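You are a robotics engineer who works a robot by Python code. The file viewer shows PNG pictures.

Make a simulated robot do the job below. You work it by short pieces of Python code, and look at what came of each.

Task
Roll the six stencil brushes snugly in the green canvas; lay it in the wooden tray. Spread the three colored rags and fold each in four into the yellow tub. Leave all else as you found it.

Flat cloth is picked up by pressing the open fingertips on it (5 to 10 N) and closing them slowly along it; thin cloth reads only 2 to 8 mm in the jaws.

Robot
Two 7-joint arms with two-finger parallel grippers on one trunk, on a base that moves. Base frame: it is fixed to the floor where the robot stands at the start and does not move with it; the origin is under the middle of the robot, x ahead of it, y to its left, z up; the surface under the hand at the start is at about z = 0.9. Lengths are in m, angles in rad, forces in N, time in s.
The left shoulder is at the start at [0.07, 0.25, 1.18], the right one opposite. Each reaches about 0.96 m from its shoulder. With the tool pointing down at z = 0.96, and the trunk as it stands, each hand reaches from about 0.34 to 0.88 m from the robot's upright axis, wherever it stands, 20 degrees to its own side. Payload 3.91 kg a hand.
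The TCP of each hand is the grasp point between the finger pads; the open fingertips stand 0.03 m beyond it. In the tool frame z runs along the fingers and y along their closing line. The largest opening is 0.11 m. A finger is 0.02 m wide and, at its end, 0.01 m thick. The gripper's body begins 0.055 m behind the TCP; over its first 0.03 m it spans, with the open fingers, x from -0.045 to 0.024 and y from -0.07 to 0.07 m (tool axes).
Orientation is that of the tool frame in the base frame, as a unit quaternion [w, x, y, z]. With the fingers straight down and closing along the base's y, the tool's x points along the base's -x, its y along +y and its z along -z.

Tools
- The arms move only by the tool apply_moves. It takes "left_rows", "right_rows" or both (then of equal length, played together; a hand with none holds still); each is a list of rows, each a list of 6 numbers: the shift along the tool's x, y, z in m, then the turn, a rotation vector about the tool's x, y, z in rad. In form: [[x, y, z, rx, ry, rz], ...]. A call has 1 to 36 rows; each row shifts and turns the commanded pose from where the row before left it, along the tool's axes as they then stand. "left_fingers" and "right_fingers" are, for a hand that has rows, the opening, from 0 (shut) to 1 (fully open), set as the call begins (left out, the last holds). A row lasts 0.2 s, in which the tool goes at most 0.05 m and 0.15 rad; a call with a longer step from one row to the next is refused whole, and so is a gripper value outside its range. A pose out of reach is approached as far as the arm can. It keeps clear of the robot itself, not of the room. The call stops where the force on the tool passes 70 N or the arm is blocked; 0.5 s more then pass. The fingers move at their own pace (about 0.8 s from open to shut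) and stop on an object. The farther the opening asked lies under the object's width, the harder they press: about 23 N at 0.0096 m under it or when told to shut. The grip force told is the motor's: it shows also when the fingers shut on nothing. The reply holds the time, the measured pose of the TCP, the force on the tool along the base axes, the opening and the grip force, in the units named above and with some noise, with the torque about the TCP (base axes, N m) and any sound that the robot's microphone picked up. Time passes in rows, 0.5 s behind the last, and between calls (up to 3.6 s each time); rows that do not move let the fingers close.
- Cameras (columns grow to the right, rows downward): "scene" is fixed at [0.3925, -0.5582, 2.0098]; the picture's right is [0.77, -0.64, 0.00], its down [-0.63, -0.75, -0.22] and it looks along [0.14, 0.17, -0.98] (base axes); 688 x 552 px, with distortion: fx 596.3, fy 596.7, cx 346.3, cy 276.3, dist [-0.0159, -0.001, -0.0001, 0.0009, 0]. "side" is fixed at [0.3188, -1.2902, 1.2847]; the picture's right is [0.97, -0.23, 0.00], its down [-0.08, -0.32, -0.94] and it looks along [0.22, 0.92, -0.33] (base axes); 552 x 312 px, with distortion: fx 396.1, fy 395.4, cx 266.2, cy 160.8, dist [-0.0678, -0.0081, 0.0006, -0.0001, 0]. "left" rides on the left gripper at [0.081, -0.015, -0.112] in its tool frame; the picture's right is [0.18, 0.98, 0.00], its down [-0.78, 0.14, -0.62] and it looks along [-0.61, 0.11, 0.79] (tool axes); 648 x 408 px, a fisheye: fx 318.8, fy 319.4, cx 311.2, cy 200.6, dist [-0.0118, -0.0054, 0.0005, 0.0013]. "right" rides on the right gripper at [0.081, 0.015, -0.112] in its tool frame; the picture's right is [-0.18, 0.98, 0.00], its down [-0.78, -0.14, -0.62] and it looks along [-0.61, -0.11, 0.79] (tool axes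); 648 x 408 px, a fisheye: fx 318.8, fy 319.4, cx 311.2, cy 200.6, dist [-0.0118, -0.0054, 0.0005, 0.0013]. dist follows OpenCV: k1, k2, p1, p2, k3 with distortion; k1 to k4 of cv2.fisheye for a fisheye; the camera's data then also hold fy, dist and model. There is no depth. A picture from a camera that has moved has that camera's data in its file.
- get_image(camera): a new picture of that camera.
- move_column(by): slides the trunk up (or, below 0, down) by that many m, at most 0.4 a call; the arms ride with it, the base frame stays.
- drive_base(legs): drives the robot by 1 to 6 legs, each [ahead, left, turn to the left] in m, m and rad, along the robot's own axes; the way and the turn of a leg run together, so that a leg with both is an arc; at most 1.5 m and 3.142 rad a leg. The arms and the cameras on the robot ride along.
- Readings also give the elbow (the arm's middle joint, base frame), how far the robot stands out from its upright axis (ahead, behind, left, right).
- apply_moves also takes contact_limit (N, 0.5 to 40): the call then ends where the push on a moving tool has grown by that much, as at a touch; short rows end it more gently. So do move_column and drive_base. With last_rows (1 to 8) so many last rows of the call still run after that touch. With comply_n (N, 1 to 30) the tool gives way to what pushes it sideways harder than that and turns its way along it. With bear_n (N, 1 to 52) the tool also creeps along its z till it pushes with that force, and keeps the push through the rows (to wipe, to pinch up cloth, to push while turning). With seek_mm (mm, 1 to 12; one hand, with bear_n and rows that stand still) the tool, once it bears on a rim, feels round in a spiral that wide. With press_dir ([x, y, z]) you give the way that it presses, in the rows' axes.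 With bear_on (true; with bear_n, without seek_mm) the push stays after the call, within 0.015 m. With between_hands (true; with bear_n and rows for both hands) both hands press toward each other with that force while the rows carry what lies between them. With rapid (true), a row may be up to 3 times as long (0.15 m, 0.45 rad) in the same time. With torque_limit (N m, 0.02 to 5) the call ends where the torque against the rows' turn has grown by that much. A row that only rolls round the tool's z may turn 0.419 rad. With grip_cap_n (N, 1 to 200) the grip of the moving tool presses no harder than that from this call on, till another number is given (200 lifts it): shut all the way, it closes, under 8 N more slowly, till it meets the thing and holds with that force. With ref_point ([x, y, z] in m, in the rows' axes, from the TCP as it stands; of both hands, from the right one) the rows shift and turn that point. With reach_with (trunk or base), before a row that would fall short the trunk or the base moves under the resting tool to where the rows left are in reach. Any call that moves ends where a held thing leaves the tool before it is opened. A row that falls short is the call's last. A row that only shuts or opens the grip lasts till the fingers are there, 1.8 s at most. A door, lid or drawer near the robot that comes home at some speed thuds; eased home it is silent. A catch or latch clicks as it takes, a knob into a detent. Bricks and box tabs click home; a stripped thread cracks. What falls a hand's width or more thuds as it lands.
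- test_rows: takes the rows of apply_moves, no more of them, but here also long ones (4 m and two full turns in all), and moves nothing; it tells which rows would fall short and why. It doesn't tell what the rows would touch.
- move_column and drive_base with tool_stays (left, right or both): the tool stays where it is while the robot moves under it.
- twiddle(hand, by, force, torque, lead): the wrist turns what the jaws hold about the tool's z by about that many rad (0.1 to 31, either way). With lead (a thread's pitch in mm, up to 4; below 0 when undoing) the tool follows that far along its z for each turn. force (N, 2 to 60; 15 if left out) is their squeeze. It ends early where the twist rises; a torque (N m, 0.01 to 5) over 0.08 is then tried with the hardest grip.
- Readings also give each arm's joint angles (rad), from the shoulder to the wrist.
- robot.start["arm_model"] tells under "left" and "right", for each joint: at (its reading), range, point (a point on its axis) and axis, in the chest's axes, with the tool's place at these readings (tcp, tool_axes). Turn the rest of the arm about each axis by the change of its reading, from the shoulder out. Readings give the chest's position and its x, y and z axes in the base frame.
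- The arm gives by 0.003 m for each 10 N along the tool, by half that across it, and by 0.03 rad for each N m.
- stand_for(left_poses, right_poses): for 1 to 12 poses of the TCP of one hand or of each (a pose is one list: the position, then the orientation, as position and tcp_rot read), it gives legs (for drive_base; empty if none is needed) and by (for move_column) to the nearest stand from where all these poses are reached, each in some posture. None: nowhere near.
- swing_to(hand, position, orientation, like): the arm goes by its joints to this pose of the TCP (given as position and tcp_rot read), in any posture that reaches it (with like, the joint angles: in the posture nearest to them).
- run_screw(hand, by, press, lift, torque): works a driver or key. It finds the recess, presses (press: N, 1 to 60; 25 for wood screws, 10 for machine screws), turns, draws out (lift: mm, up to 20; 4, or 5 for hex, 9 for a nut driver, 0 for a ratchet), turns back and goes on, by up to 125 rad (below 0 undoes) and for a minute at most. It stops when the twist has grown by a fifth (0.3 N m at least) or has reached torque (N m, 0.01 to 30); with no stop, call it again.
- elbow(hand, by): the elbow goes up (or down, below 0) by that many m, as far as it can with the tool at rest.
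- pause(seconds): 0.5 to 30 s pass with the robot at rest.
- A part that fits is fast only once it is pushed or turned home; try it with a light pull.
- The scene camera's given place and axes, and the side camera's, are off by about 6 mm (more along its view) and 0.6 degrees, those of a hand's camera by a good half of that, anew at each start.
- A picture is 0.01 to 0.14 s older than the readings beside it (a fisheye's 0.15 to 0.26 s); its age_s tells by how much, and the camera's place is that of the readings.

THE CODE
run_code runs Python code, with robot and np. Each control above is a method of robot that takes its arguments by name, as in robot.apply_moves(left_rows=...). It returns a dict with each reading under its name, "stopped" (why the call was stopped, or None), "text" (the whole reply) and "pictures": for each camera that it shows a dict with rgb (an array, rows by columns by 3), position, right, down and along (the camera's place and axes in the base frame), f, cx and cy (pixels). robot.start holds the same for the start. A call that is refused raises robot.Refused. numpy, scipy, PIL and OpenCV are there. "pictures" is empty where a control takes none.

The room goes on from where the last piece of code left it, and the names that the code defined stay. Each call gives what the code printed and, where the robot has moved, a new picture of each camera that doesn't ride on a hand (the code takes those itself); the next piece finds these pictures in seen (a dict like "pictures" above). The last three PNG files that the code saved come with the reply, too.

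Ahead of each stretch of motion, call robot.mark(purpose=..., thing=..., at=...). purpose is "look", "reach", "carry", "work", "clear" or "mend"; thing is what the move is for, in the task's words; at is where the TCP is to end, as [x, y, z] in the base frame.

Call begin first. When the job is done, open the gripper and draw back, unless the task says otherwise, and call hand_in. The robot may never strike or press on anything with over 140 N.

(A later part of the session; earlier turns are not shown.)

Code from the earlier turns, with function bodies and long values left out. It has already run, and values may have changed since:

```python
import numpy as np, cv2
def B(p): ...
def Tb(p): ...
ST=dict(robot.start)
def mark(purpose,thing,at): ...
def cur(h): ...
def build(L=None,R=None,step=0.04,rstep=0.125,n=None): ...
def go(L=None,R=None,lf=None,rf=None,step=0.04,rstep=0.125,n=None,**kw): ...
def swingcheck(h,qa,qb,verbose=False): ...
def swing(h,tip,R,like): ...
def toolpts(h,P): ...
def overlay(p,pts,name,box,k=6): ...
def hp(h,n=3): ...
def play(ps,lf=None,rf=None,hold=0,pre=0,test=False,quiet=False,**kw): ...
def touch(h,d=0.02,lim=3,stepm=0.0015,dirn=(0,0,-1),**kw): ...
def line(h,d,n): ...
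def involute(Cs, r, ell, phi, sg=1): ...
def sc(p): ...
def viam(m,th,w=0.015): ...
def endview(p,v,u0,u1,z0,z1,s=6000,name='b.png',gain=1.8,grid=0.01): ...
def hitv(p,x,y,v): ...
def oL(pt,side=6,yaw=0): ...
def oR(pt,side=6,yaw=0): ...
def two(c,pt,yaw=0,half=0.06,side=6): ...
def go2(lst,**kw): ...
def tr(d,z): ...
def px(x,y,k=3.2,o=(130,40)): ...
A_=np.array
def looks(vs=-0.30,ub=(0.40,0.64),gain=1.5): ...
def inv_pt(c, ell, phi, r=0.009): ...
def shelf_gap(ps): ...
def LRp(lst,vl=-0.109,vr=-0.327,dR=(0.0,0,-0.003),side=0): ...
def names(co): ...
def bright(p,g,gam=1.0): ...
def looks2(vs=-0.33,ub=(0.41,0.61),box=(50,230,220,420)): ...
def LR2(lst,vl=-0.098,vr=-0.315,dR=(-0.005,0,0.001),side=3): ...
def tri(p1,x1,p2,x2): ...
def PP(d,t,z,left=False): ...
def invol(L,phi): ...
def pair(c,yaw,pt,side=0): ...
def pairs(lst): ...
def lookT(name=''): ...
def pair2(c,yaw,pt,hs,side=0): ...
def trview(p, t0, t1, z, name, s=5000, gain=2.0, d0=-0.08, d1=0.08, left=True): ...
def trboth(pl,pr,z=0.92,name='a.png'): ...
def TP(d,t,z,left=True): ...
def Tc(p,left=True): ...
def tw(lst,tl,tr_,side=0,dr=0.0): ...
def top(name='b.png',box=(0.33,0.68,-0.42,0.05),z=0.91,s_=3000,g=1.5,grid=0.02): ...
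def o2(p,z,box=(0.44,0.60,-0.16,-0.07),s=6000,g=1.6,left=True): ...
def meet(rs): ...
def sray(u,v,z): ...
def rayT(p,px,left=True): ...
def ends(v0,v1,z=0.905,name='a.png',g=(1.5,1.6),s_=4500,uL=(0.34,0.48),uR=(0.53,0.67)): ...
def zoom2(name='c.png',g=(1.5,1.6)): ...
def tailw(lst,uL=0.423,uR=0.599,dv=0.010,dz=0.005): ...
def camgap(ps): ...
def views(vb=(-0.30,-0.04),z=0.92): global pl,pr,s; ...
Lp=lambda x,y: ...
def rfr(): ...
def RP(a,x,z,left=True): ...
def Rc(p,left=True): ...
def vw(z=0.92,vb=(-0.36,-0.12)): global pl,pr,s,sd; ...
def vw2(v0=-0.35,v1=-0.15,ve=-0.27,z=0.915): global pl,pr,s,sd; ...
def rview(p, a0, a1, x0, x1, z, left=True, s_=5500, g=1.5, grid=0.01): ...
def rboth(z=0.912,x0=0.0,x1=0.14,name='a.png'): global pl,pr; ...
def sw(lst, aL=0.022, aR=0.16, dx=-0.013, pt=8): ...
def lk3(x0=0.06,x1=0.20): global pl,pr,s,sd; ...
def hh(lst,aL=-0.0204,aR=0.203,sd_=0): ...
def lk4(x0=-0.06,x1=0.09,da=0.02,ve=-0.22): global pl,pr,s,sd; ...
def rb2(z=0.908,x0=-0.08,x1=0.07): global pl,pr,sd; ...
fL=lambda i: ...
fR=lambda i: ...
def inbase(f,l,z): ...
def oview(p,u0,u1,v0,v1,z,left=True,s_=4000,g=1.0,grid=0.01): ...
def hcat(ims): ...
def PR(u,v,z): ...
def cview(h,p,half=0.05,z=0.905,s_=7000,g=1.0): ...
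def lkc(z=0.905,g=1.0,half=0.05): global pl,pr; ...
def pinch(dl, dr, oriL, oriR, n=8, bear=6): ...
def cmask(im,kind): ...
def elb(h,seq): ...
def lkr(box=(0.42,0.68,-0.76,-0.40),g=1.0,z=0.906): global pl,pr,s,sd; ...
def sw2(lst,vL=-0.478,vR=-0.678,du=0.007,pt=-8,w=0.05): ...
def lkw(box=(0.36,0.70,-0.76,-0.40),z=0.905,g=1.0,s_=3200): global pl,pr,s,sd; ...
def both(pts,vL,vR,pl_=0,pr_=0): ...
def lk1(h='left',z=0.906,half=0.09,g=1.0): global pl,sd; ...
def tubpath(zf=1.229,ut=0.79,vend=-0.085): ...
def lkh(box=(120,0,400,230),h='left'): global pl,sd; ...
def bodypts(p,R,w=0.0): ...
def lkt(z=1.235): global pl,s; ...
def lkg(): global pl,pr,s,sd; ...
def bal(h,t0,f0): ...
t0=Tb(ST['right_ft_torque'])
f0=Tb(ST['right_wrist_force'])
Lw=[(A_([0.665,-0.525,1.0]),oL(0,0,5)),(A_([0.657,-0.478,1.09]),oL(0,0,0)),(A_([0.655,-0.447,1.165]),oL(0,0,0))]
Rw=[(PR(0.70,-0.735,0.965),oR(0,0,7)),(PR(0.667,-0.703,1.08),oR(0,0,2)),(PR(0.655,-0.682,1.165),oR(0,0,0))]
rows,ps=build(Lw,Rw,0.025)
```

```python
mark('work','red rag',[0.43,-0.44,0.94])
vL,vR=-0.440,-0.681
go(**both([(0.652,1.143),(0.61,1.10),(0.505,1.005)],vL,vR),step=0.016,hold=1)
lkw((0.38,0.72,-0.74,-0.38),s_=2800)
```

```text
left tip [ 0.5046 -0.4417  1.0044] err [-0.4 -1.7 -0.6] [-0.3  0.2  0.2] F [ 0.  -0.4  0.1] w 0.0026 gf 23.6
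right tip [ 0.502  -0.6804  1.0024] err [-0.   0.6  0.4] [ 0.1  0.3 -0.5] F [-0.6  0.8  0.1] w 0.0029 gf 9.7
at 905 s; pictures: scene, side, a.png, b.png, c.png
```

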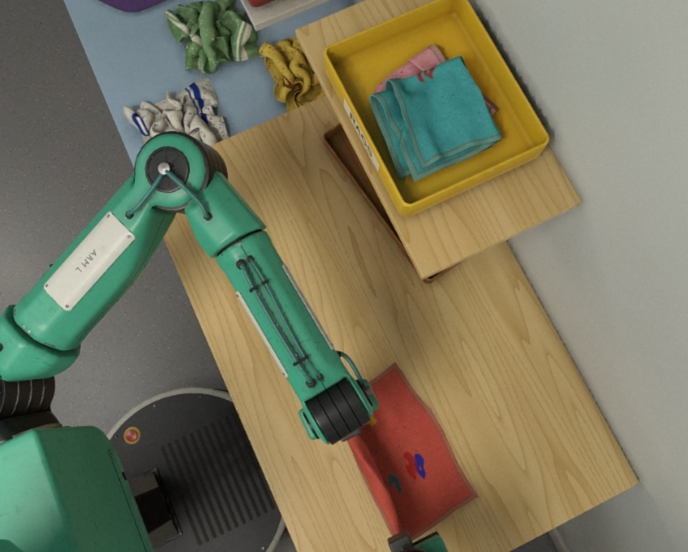

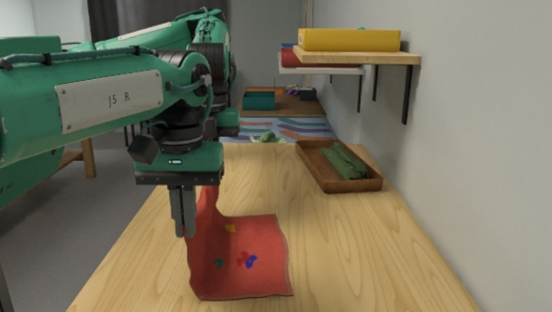

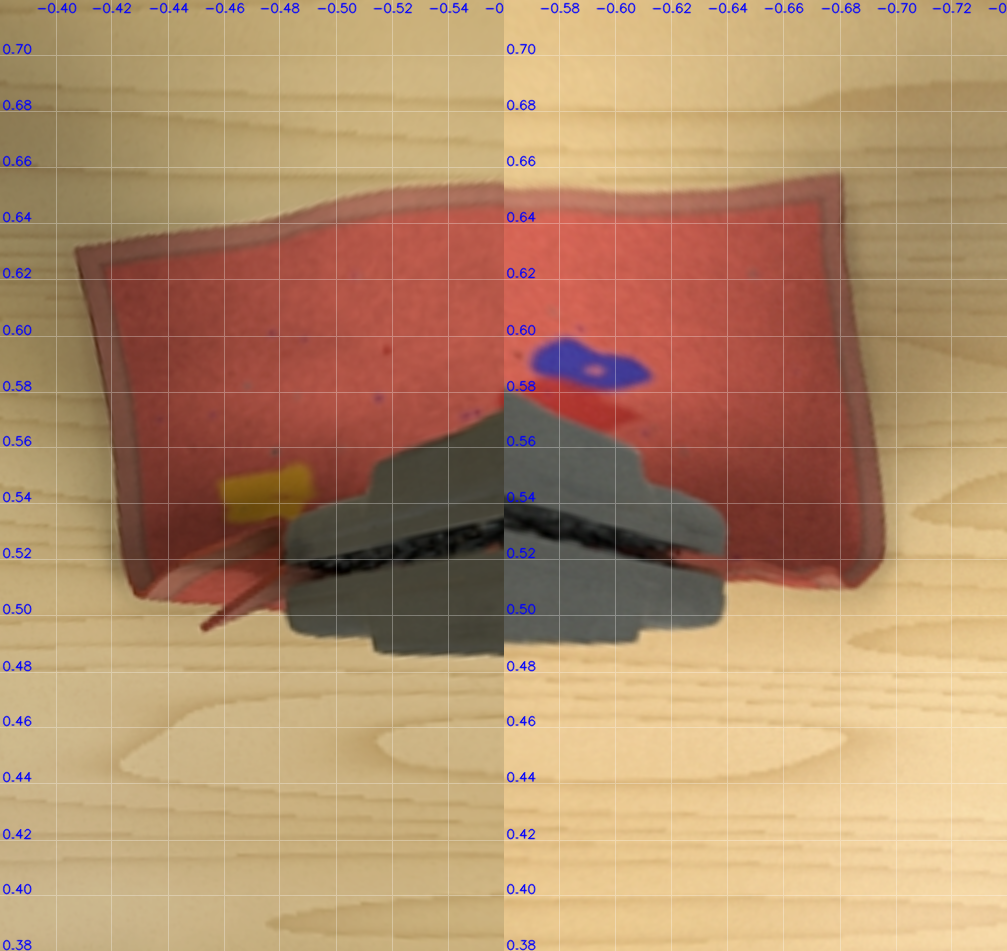

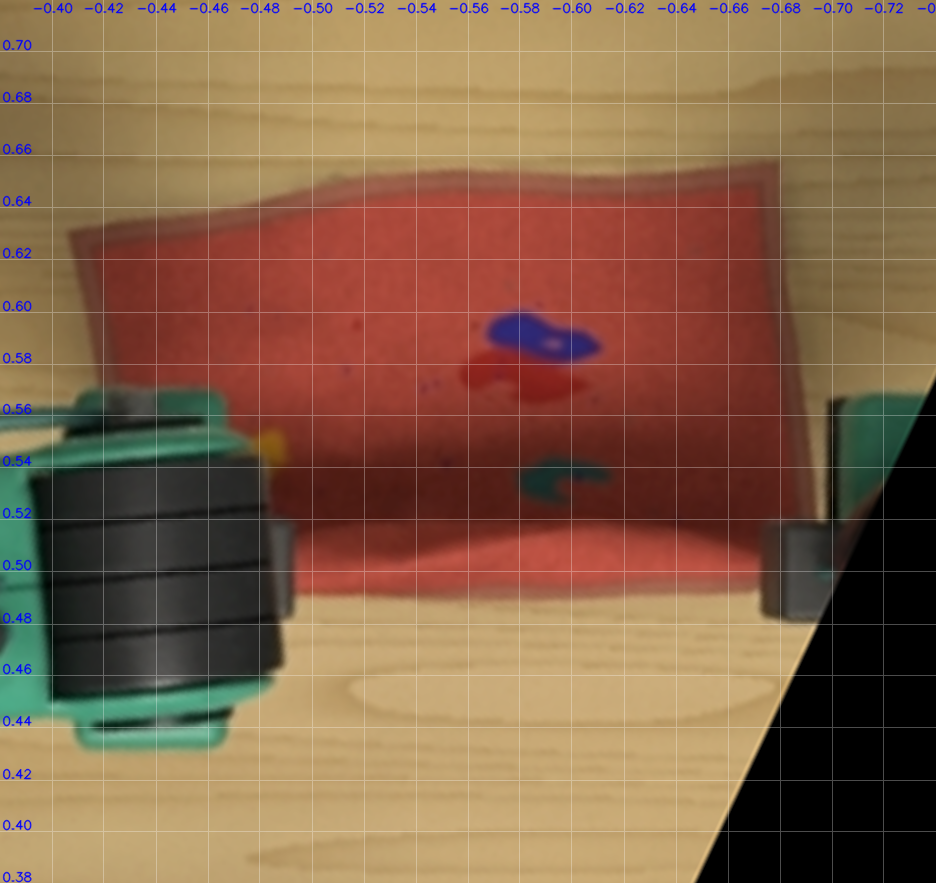

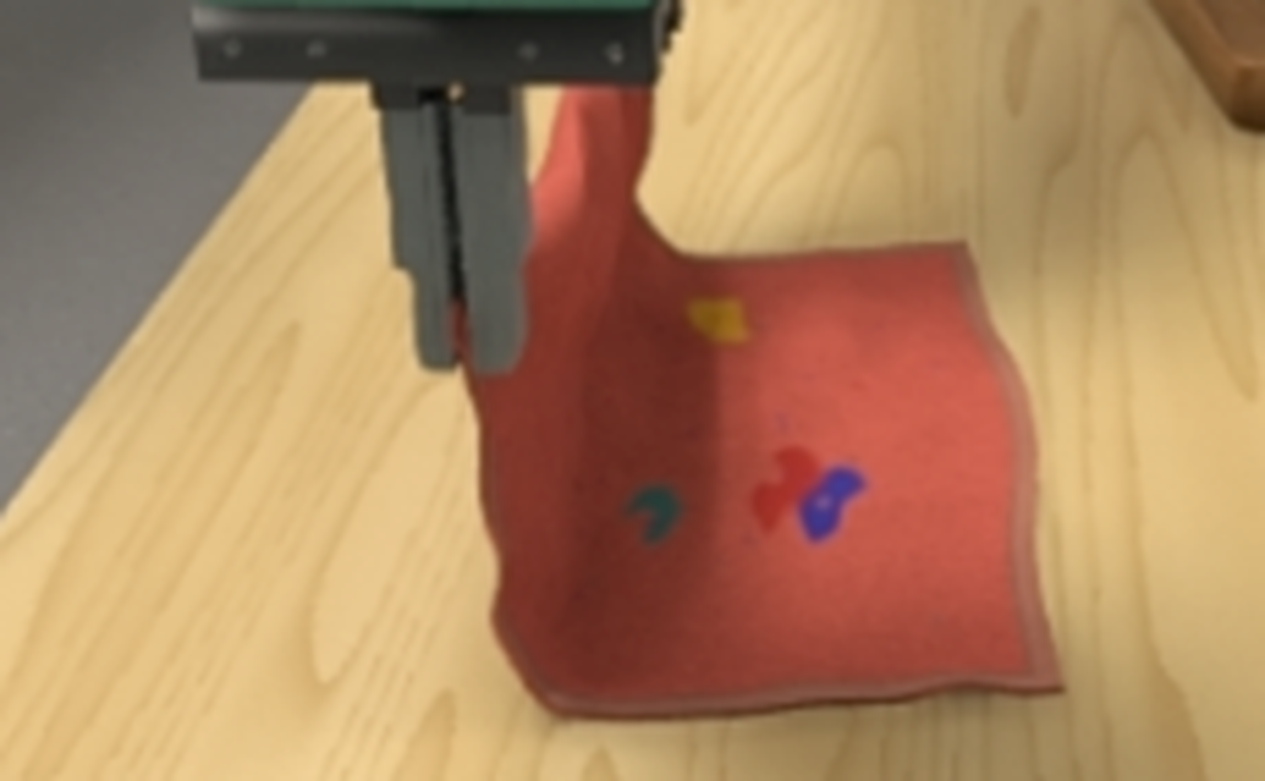

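```python
Lw=[(A_([0.465,-0.442,0.965]),oL(10,0,2)),(A_([0.432,-0.444,0.928]),oL(13,0,4)),(A_([0.421,-0.445,0.912]),oL(5,0,4))]
Rw=[(PR(0.467,-0.686,0.965),oR(10,0,2)),(PR(0.435,-0.690,0.928),oR(13,0,4)),(PR(0.424,-0.691,0.912),oR(5,0,4))]
elb('right',Rw[-1:])
go(L=Lw,R=Rw,step=0.014,hold=1)
lkw((0.33,0.68,-0.75,-0.38),s_=2800); lkc(0.904,half=0.06,g=1.1); s=top('b.png',(0.33,0.68,-0.75,-0.38),0.905,2600,1.2)
```

```text
right [ 1.61  1.   -1.76  2.27  1.57 -1.47 -0.37] 0.0 elb [ 0.32 -1.03  1.18] wr [ 0.44 -0.69  1.13] dcam 0.36
left tip [ 0.4203 -0.445   0.9125] err [-0.7 -0.   0.5] [ 0.  -0.1 -0.1] F [-0.1 -0.8  0.7] w 0.0026 gf 23.2
right tip [ 0.4217 -0.6913  0.9089] err [ 0.7 -0.3 -0.1] [ 0.3 -0.2  0.1] F [-0.5  1.   0.2] w 0.0029 gf 9.6
at 907 s; pictures: scene, side, c.png, a.png, b.png
```

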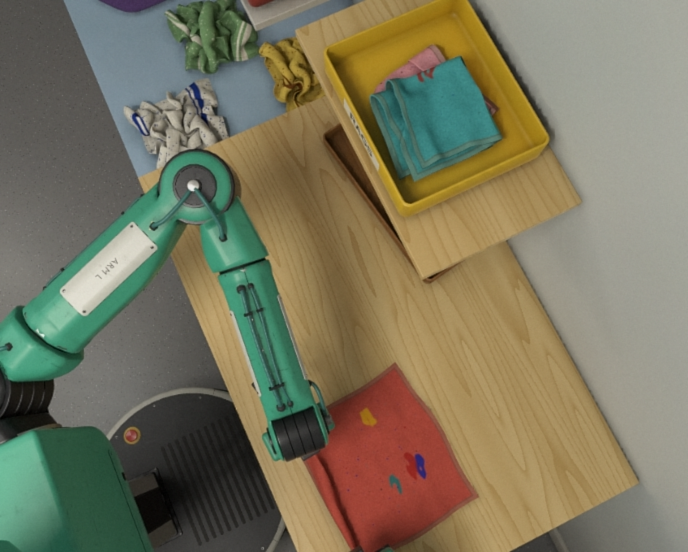

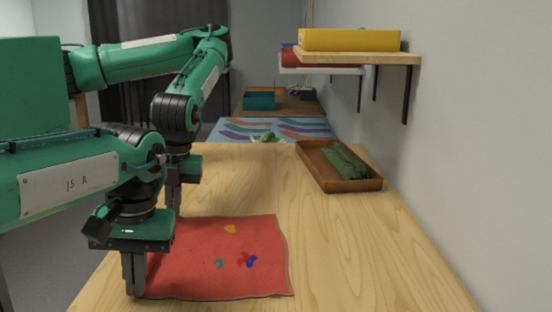

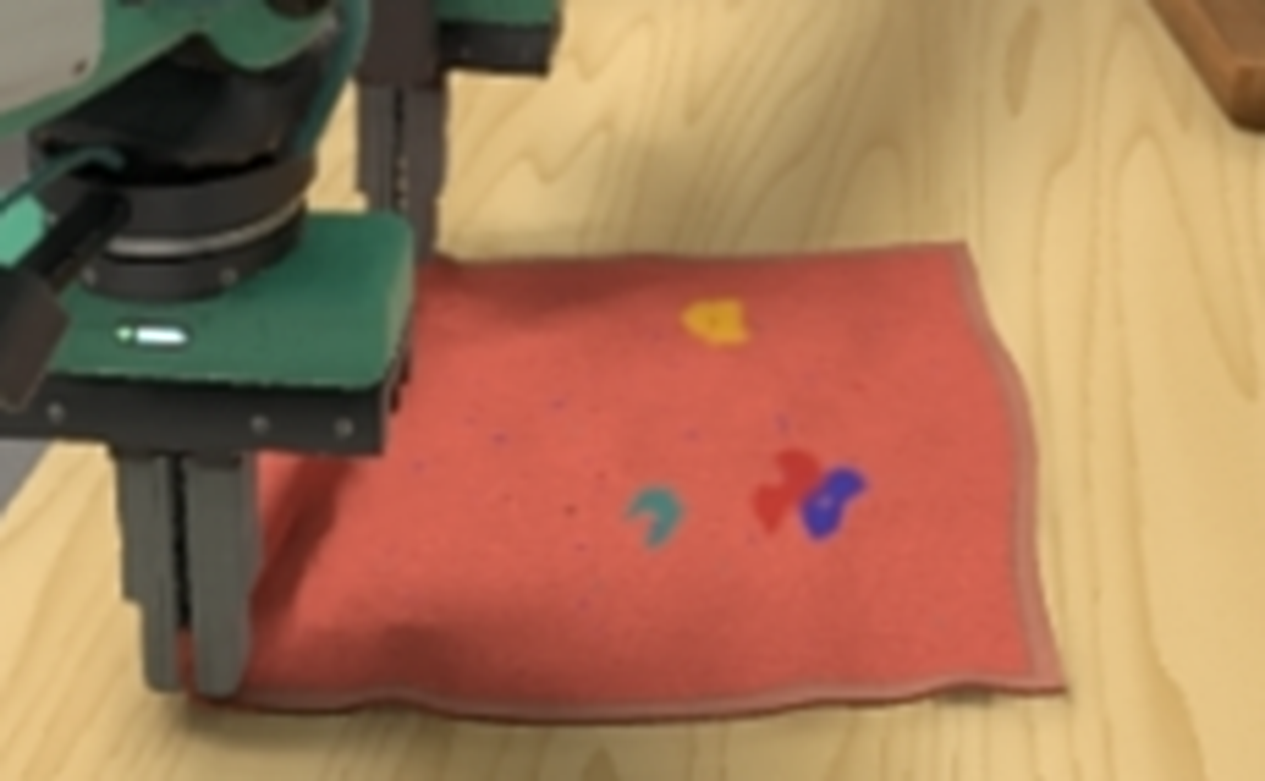

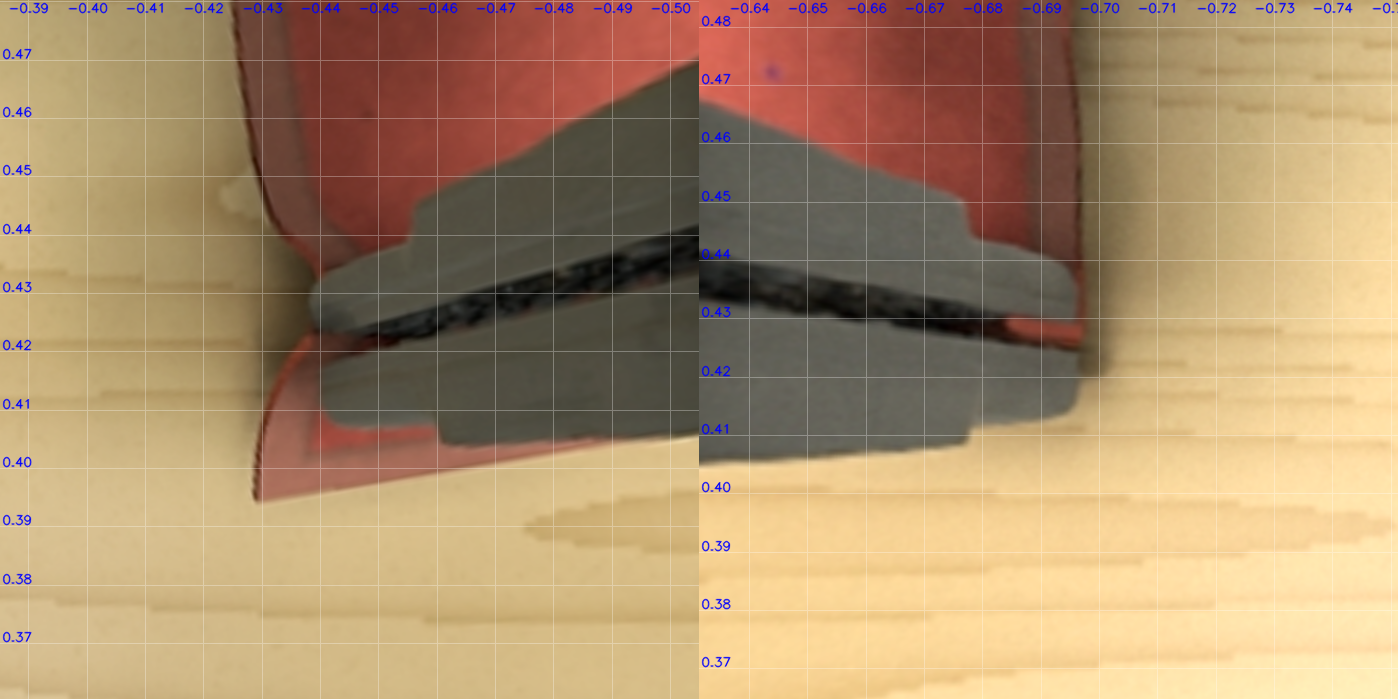

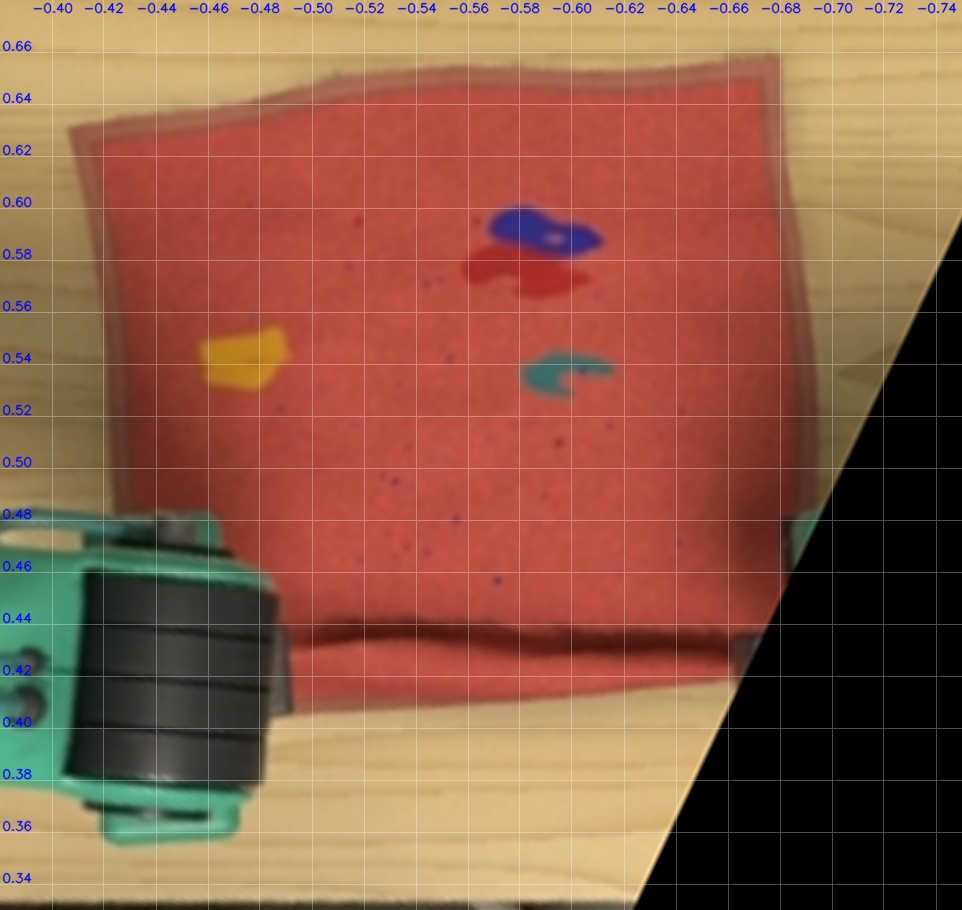

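```python
go(L=[(A_([0.419,-0.445,0.9062]),oL(-0.5,0,4))],R=[(PR(0.421,-0.692,0.9062),oR(0.3,0,4))],n=2)
r=play({h:[cur(h)]*2 for h in('left','right')},bear_n=5)
ps={'left':line('left',[-0.010,0,0],2),'right':line('right',[-0.012,-0.001,0],2)}
r=play(ps,lf=0.022,rf=0.026,bear_n=5)
ps={'left':line('left',[-0.009,0,0],2),'right':line('right',[-0.011,-0.001,0],2)}
r=play(ps,lf=0.040,rf=0.048,bear_n=5)
lkw((0.33,0.68,-0.75,-0.38),s_=2800); lkc(0.904,half=0.06,g=1.1); s=top('b.png',(0.33,0.68,-0.75,-0.38),0.905,2600,1.2)
```

```text
left tip [ 0.4188 -0.4447  0.907 ] err [-0.2  0.3  0.8] [0.1 0.1 0. ] F [-0.2 -0.9  0.1] w 0.0026 gf 22.6
right tip [ 0.4179 -0.692   0.9026] err [-0.1  0.  -0.6] [-0.4 -0.   0.1] F [-0.7  1.1  1.9] w 0.0029 gf 9.6
left tip [ 0.4191 -0.4451  0.9043] err [ 0.3 -0.4 -2.7] [0. 0. 0.] F [-0.3 -0.9  1.5] w 0.0026 gf 22.7
right tip [ 0.4178 -0.6923  0.9021] err [-0.1 -0.4 -0.5] [ 0.2  0.  -0. ] F [-0.6  0.7  3.9] w 0.0029 gf 10.2
left tip [ 0.4092 -0.4446  0.9037] err [ 0.1  0.5 -0.6] [-0.   0.2 -0.1] F [ 0.5 -0.7  2.2] w 0.0224 gf 0.0
right tip [ 0.4062 -0.6936  0.9014] err [ 0.4 -0.2 -0.7] [ 0.  -0.2  0. ] F [0.5 0.9 3.4] w 0.0259 gf 0.5
left tip [ 0.4004 -0.4442  0.9039] err [0.2 0.3 0.2] [ 0.1 -0.1  0. ] F [ 0.8 -0.4  2.6] w 0.0402 gf 0.0
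right tip [ 0.395  -0.6941  0.9013] err [-0.2  0.5 -0.1] [ 0.  -0.2  0. ] F [0.5 0.1 3. ] w 0.0482 gf 0.5
at 911 s; pictures: scene, side, c.png, a.png, b.png
```

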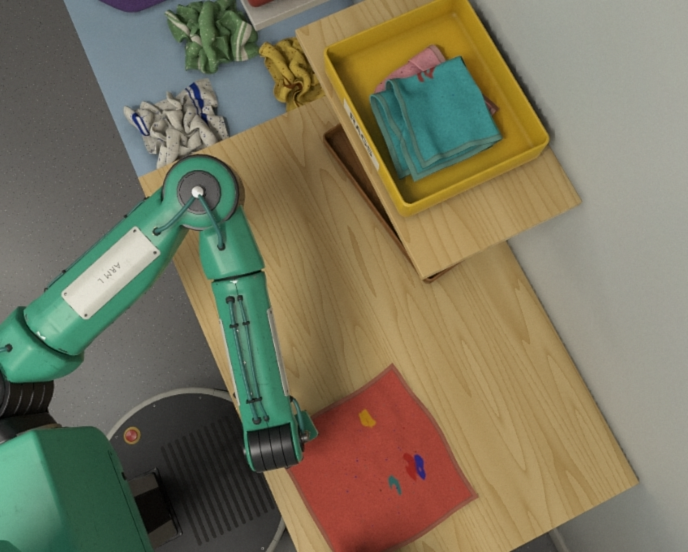

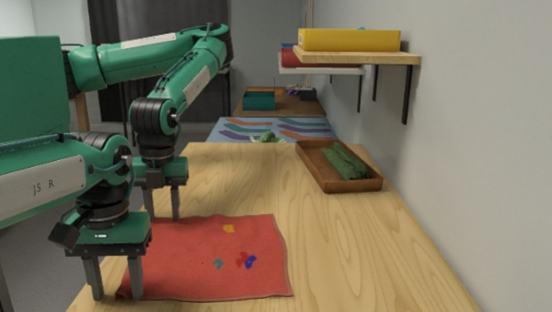

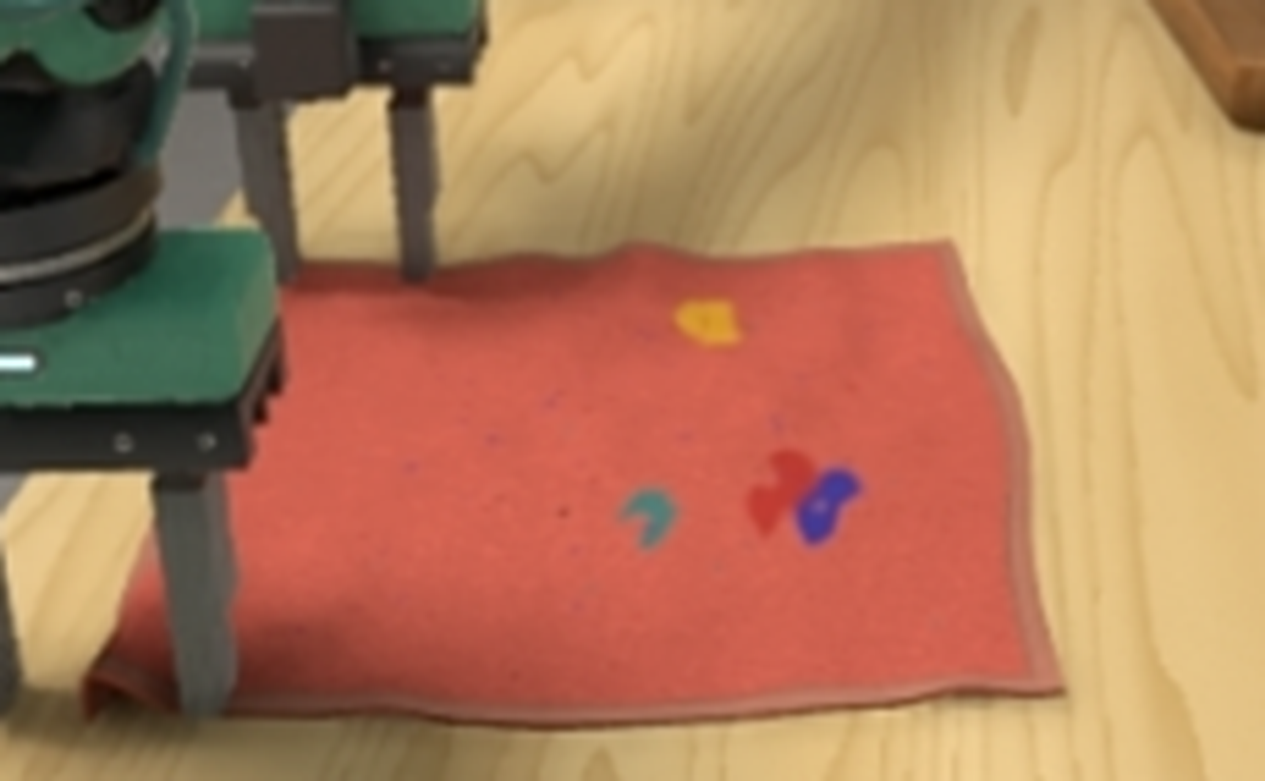

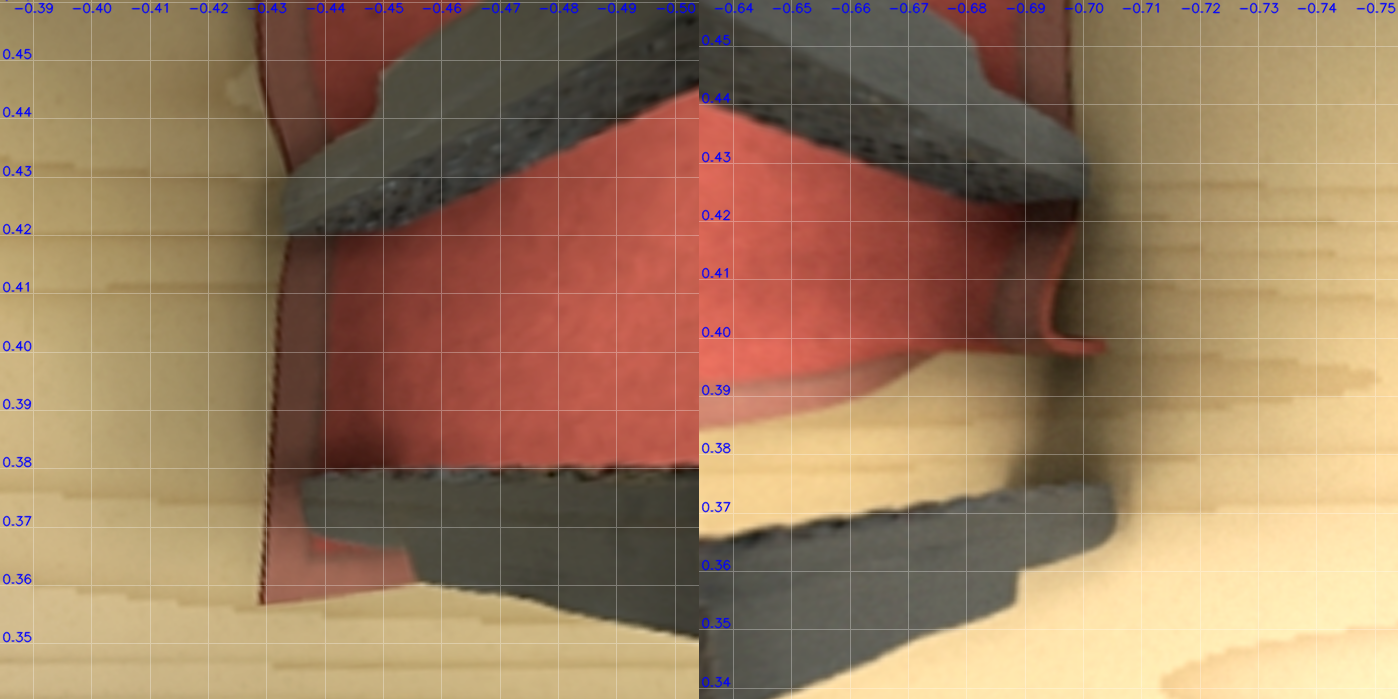

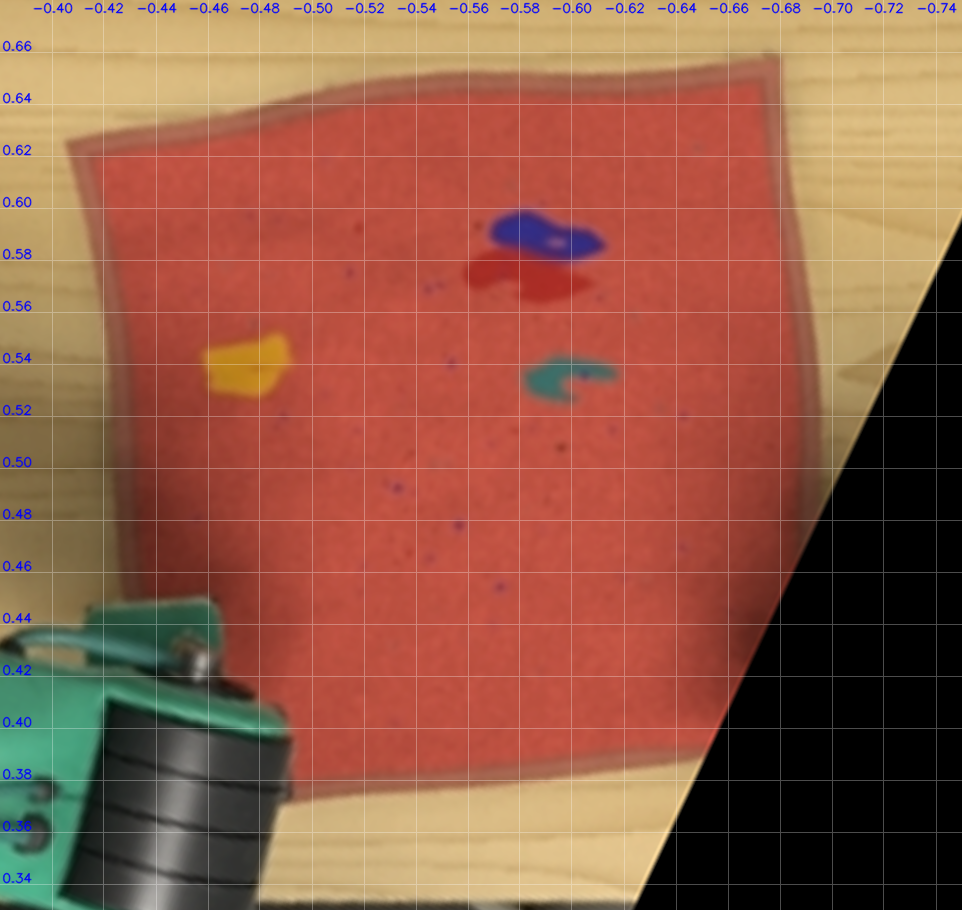

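```python
mark('reach','red rag side edges',[0.497,-0.437,0.935])
Lw=[(A_([0.405,-0.444,0.922]),oL(-0.3,0,4)),(A_([0.455,-0.440,0.938]),oL(0,0,5)),(A_([0.497,-0.437,0.914]),oL(0.1,0,5))]
Rw=[(PR(0.400,-0.694,0.928),oR(0.3,0,4)),(PR(0.46,-0.689,0.942),oR(0.6,0,5)),(PR(0.521,-0.683,0.914),oR(0.8,0,5))]
go(L=Lw,R=Rw,lf=0.046,rf=0.045,step=0.024)
lkw((0.33,0.68,-0.75,-0.38),s_=2800,z=0.904)
```

```text
left tip [ 0.4972 -0.4369  0.9136] err [ 0.2  0.1 -0.4] [ 0.  -0.1 -0.2] F [-0.2 -0.4  0.2] w 0.0462 gf 0.2
right tip [ 0.5183 -0.6827  0.9098] err [ 0.3  0.3 -1.2] [-0.3  0.5  0. ] F [-0.6  0.4  0.1] w 0.0451 gf 0.0
at 914 s; pictures: scene, side, a.png, b.png, c.png
```

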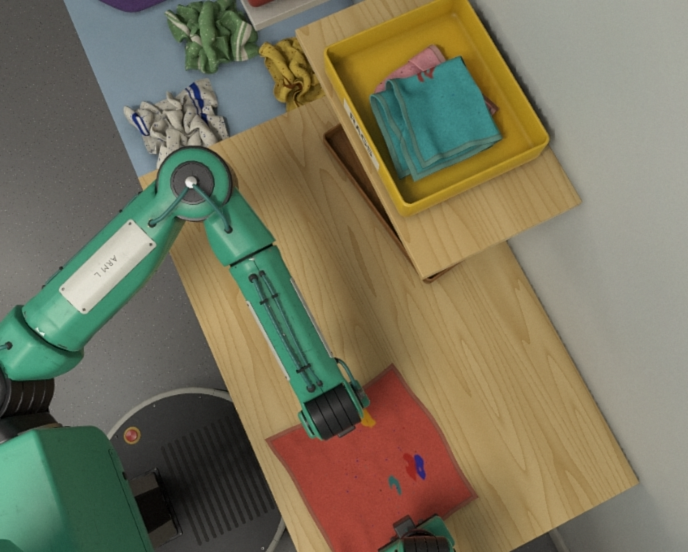

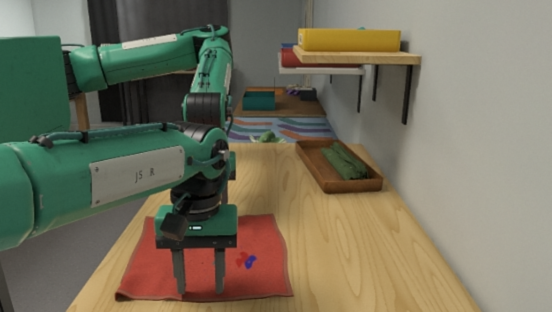

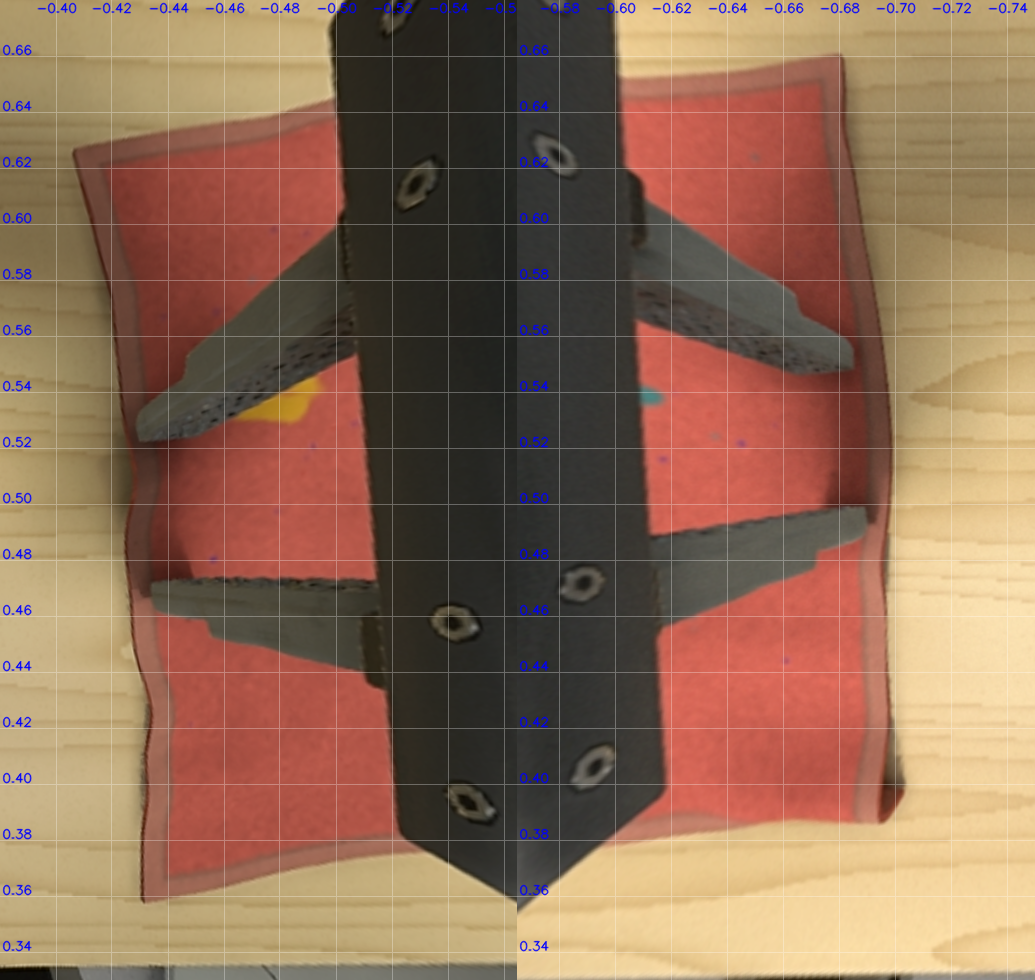

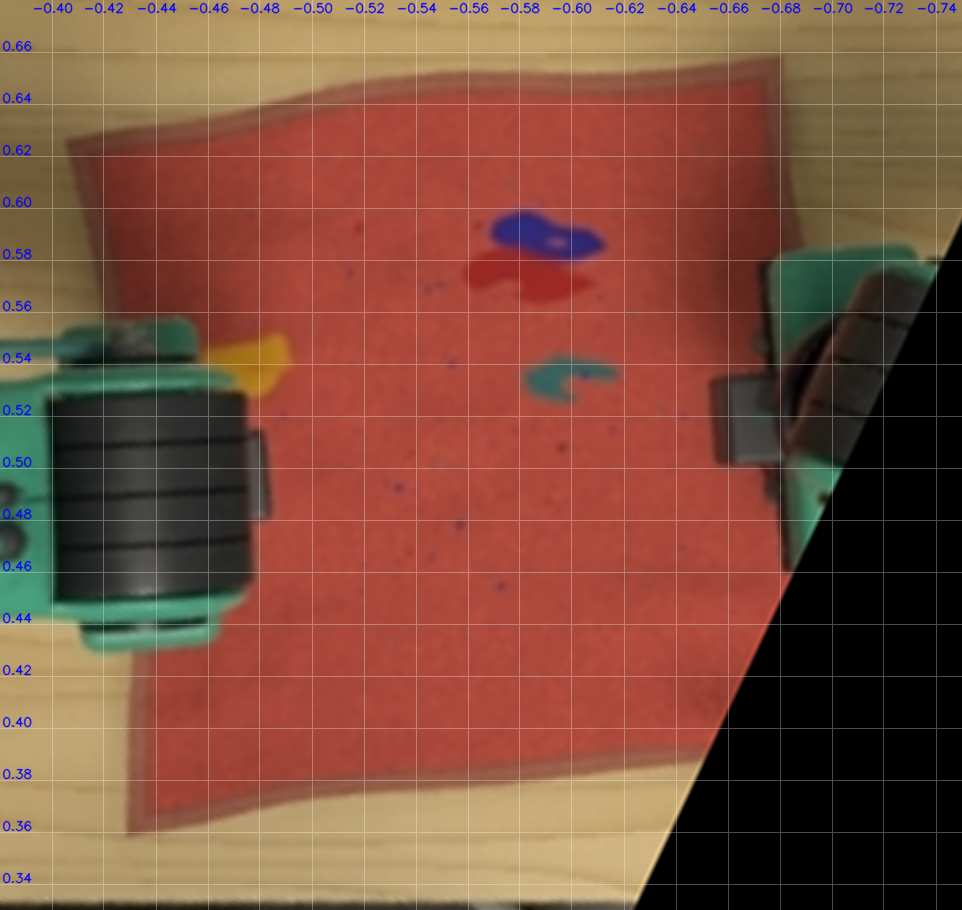

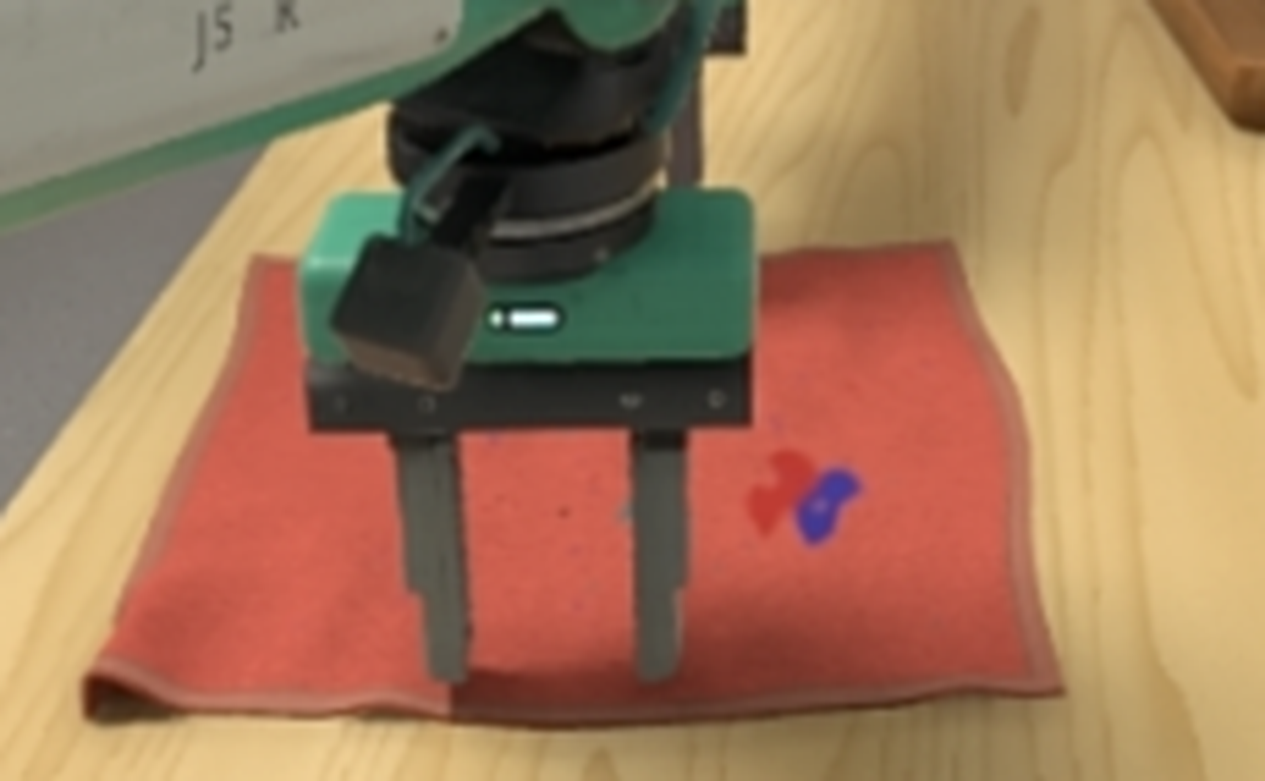

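```python
go(L=[(A_([0.496,-0.4378,0.9055]),oL(0.1,0,5))],R=[(PR(0.5205,-0.684,0.9058),oR(0.7,0,5))],n=2)
z0={h:(Tb(ST[h+'_ft_torque']),Tb(ST[h+'_wrist_force'])) for h in('left','right')}
r=play({h:[cur(h)]*3 for h in('left','right')},bear_n=6)
mL=bal('left',*z0['left']); mR=bal('right',*z0['right'])
ptL=0.1-float(np.clip(mL/0.25,-0.6,0.6)); ptR=0.7-float(np.clip(mR/0.25,-0.6,0.6)); print(ptL,ptR)
pL=cur('left')[0];pR=cur('right')[0]
r=play({'left':[(pL,oL(ptL,0,5))]*18,'right':[(pR,oR(ptR,0,5))]*18},lf=0,rf=0,bear_n=6,grip_cap_n=7.8)
lkw((0.33,0.68,-0.75,-0.38),s_=2800,z=0.904); lkc(0.904,g=1.1)
```

```text
left tip [ 0.4964 -0.4383  0.9055] err [ 0.4 -0.5  0. ] [ 0.2 -0.1  0.3] F [-0.1 -0.2  0.5] w 0.0462 gf 0.0
right tip [ 0.5174 -0.6845  0.9029] err [-0.1 -0.5  0.1] [ 0.  -0.1  0. ] F [-0.9  0.5  0.2] w 0.0451 gf 0.1
left tip [ 0.4955 -0.4384  0.9039] err [-0.9 -0.1 -1.6] [-0.2 -0.1 -0. ] F [-0.7 -1.3  6.4] w 0.0462 gf 0.0
right tip [ 0.5168 -0.684   0.9015] err [-0.5  0.5 -1.4] [-0.  -0.3  0. ] F [-0.2  0.7  6.3] w 0.0451 gf 0.0
left moment 0.021 N 5.9 offset 0.0035
right moment -0.076 N 6.1 offset -0.0124
0.01724983448943726 1.002366760418711
left tip [ 0.4958 -0.4381  0.904 ] err [0.3 0.3 0.1] [ 0.1 -0.1  0.1] F [-1.  -1.1  4.4] w 0.0027 gf 10.6
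right tip [ 0.5164 -0.6836  0.9015] err [-0.4  0.4  0. ] [ 0.2 -0.2  0. ] F [-0.9  0.2  7.3] w 0.0029 gf 7.3
at 920 s; pictures: scene, side, c.png, a.png, b.png
```

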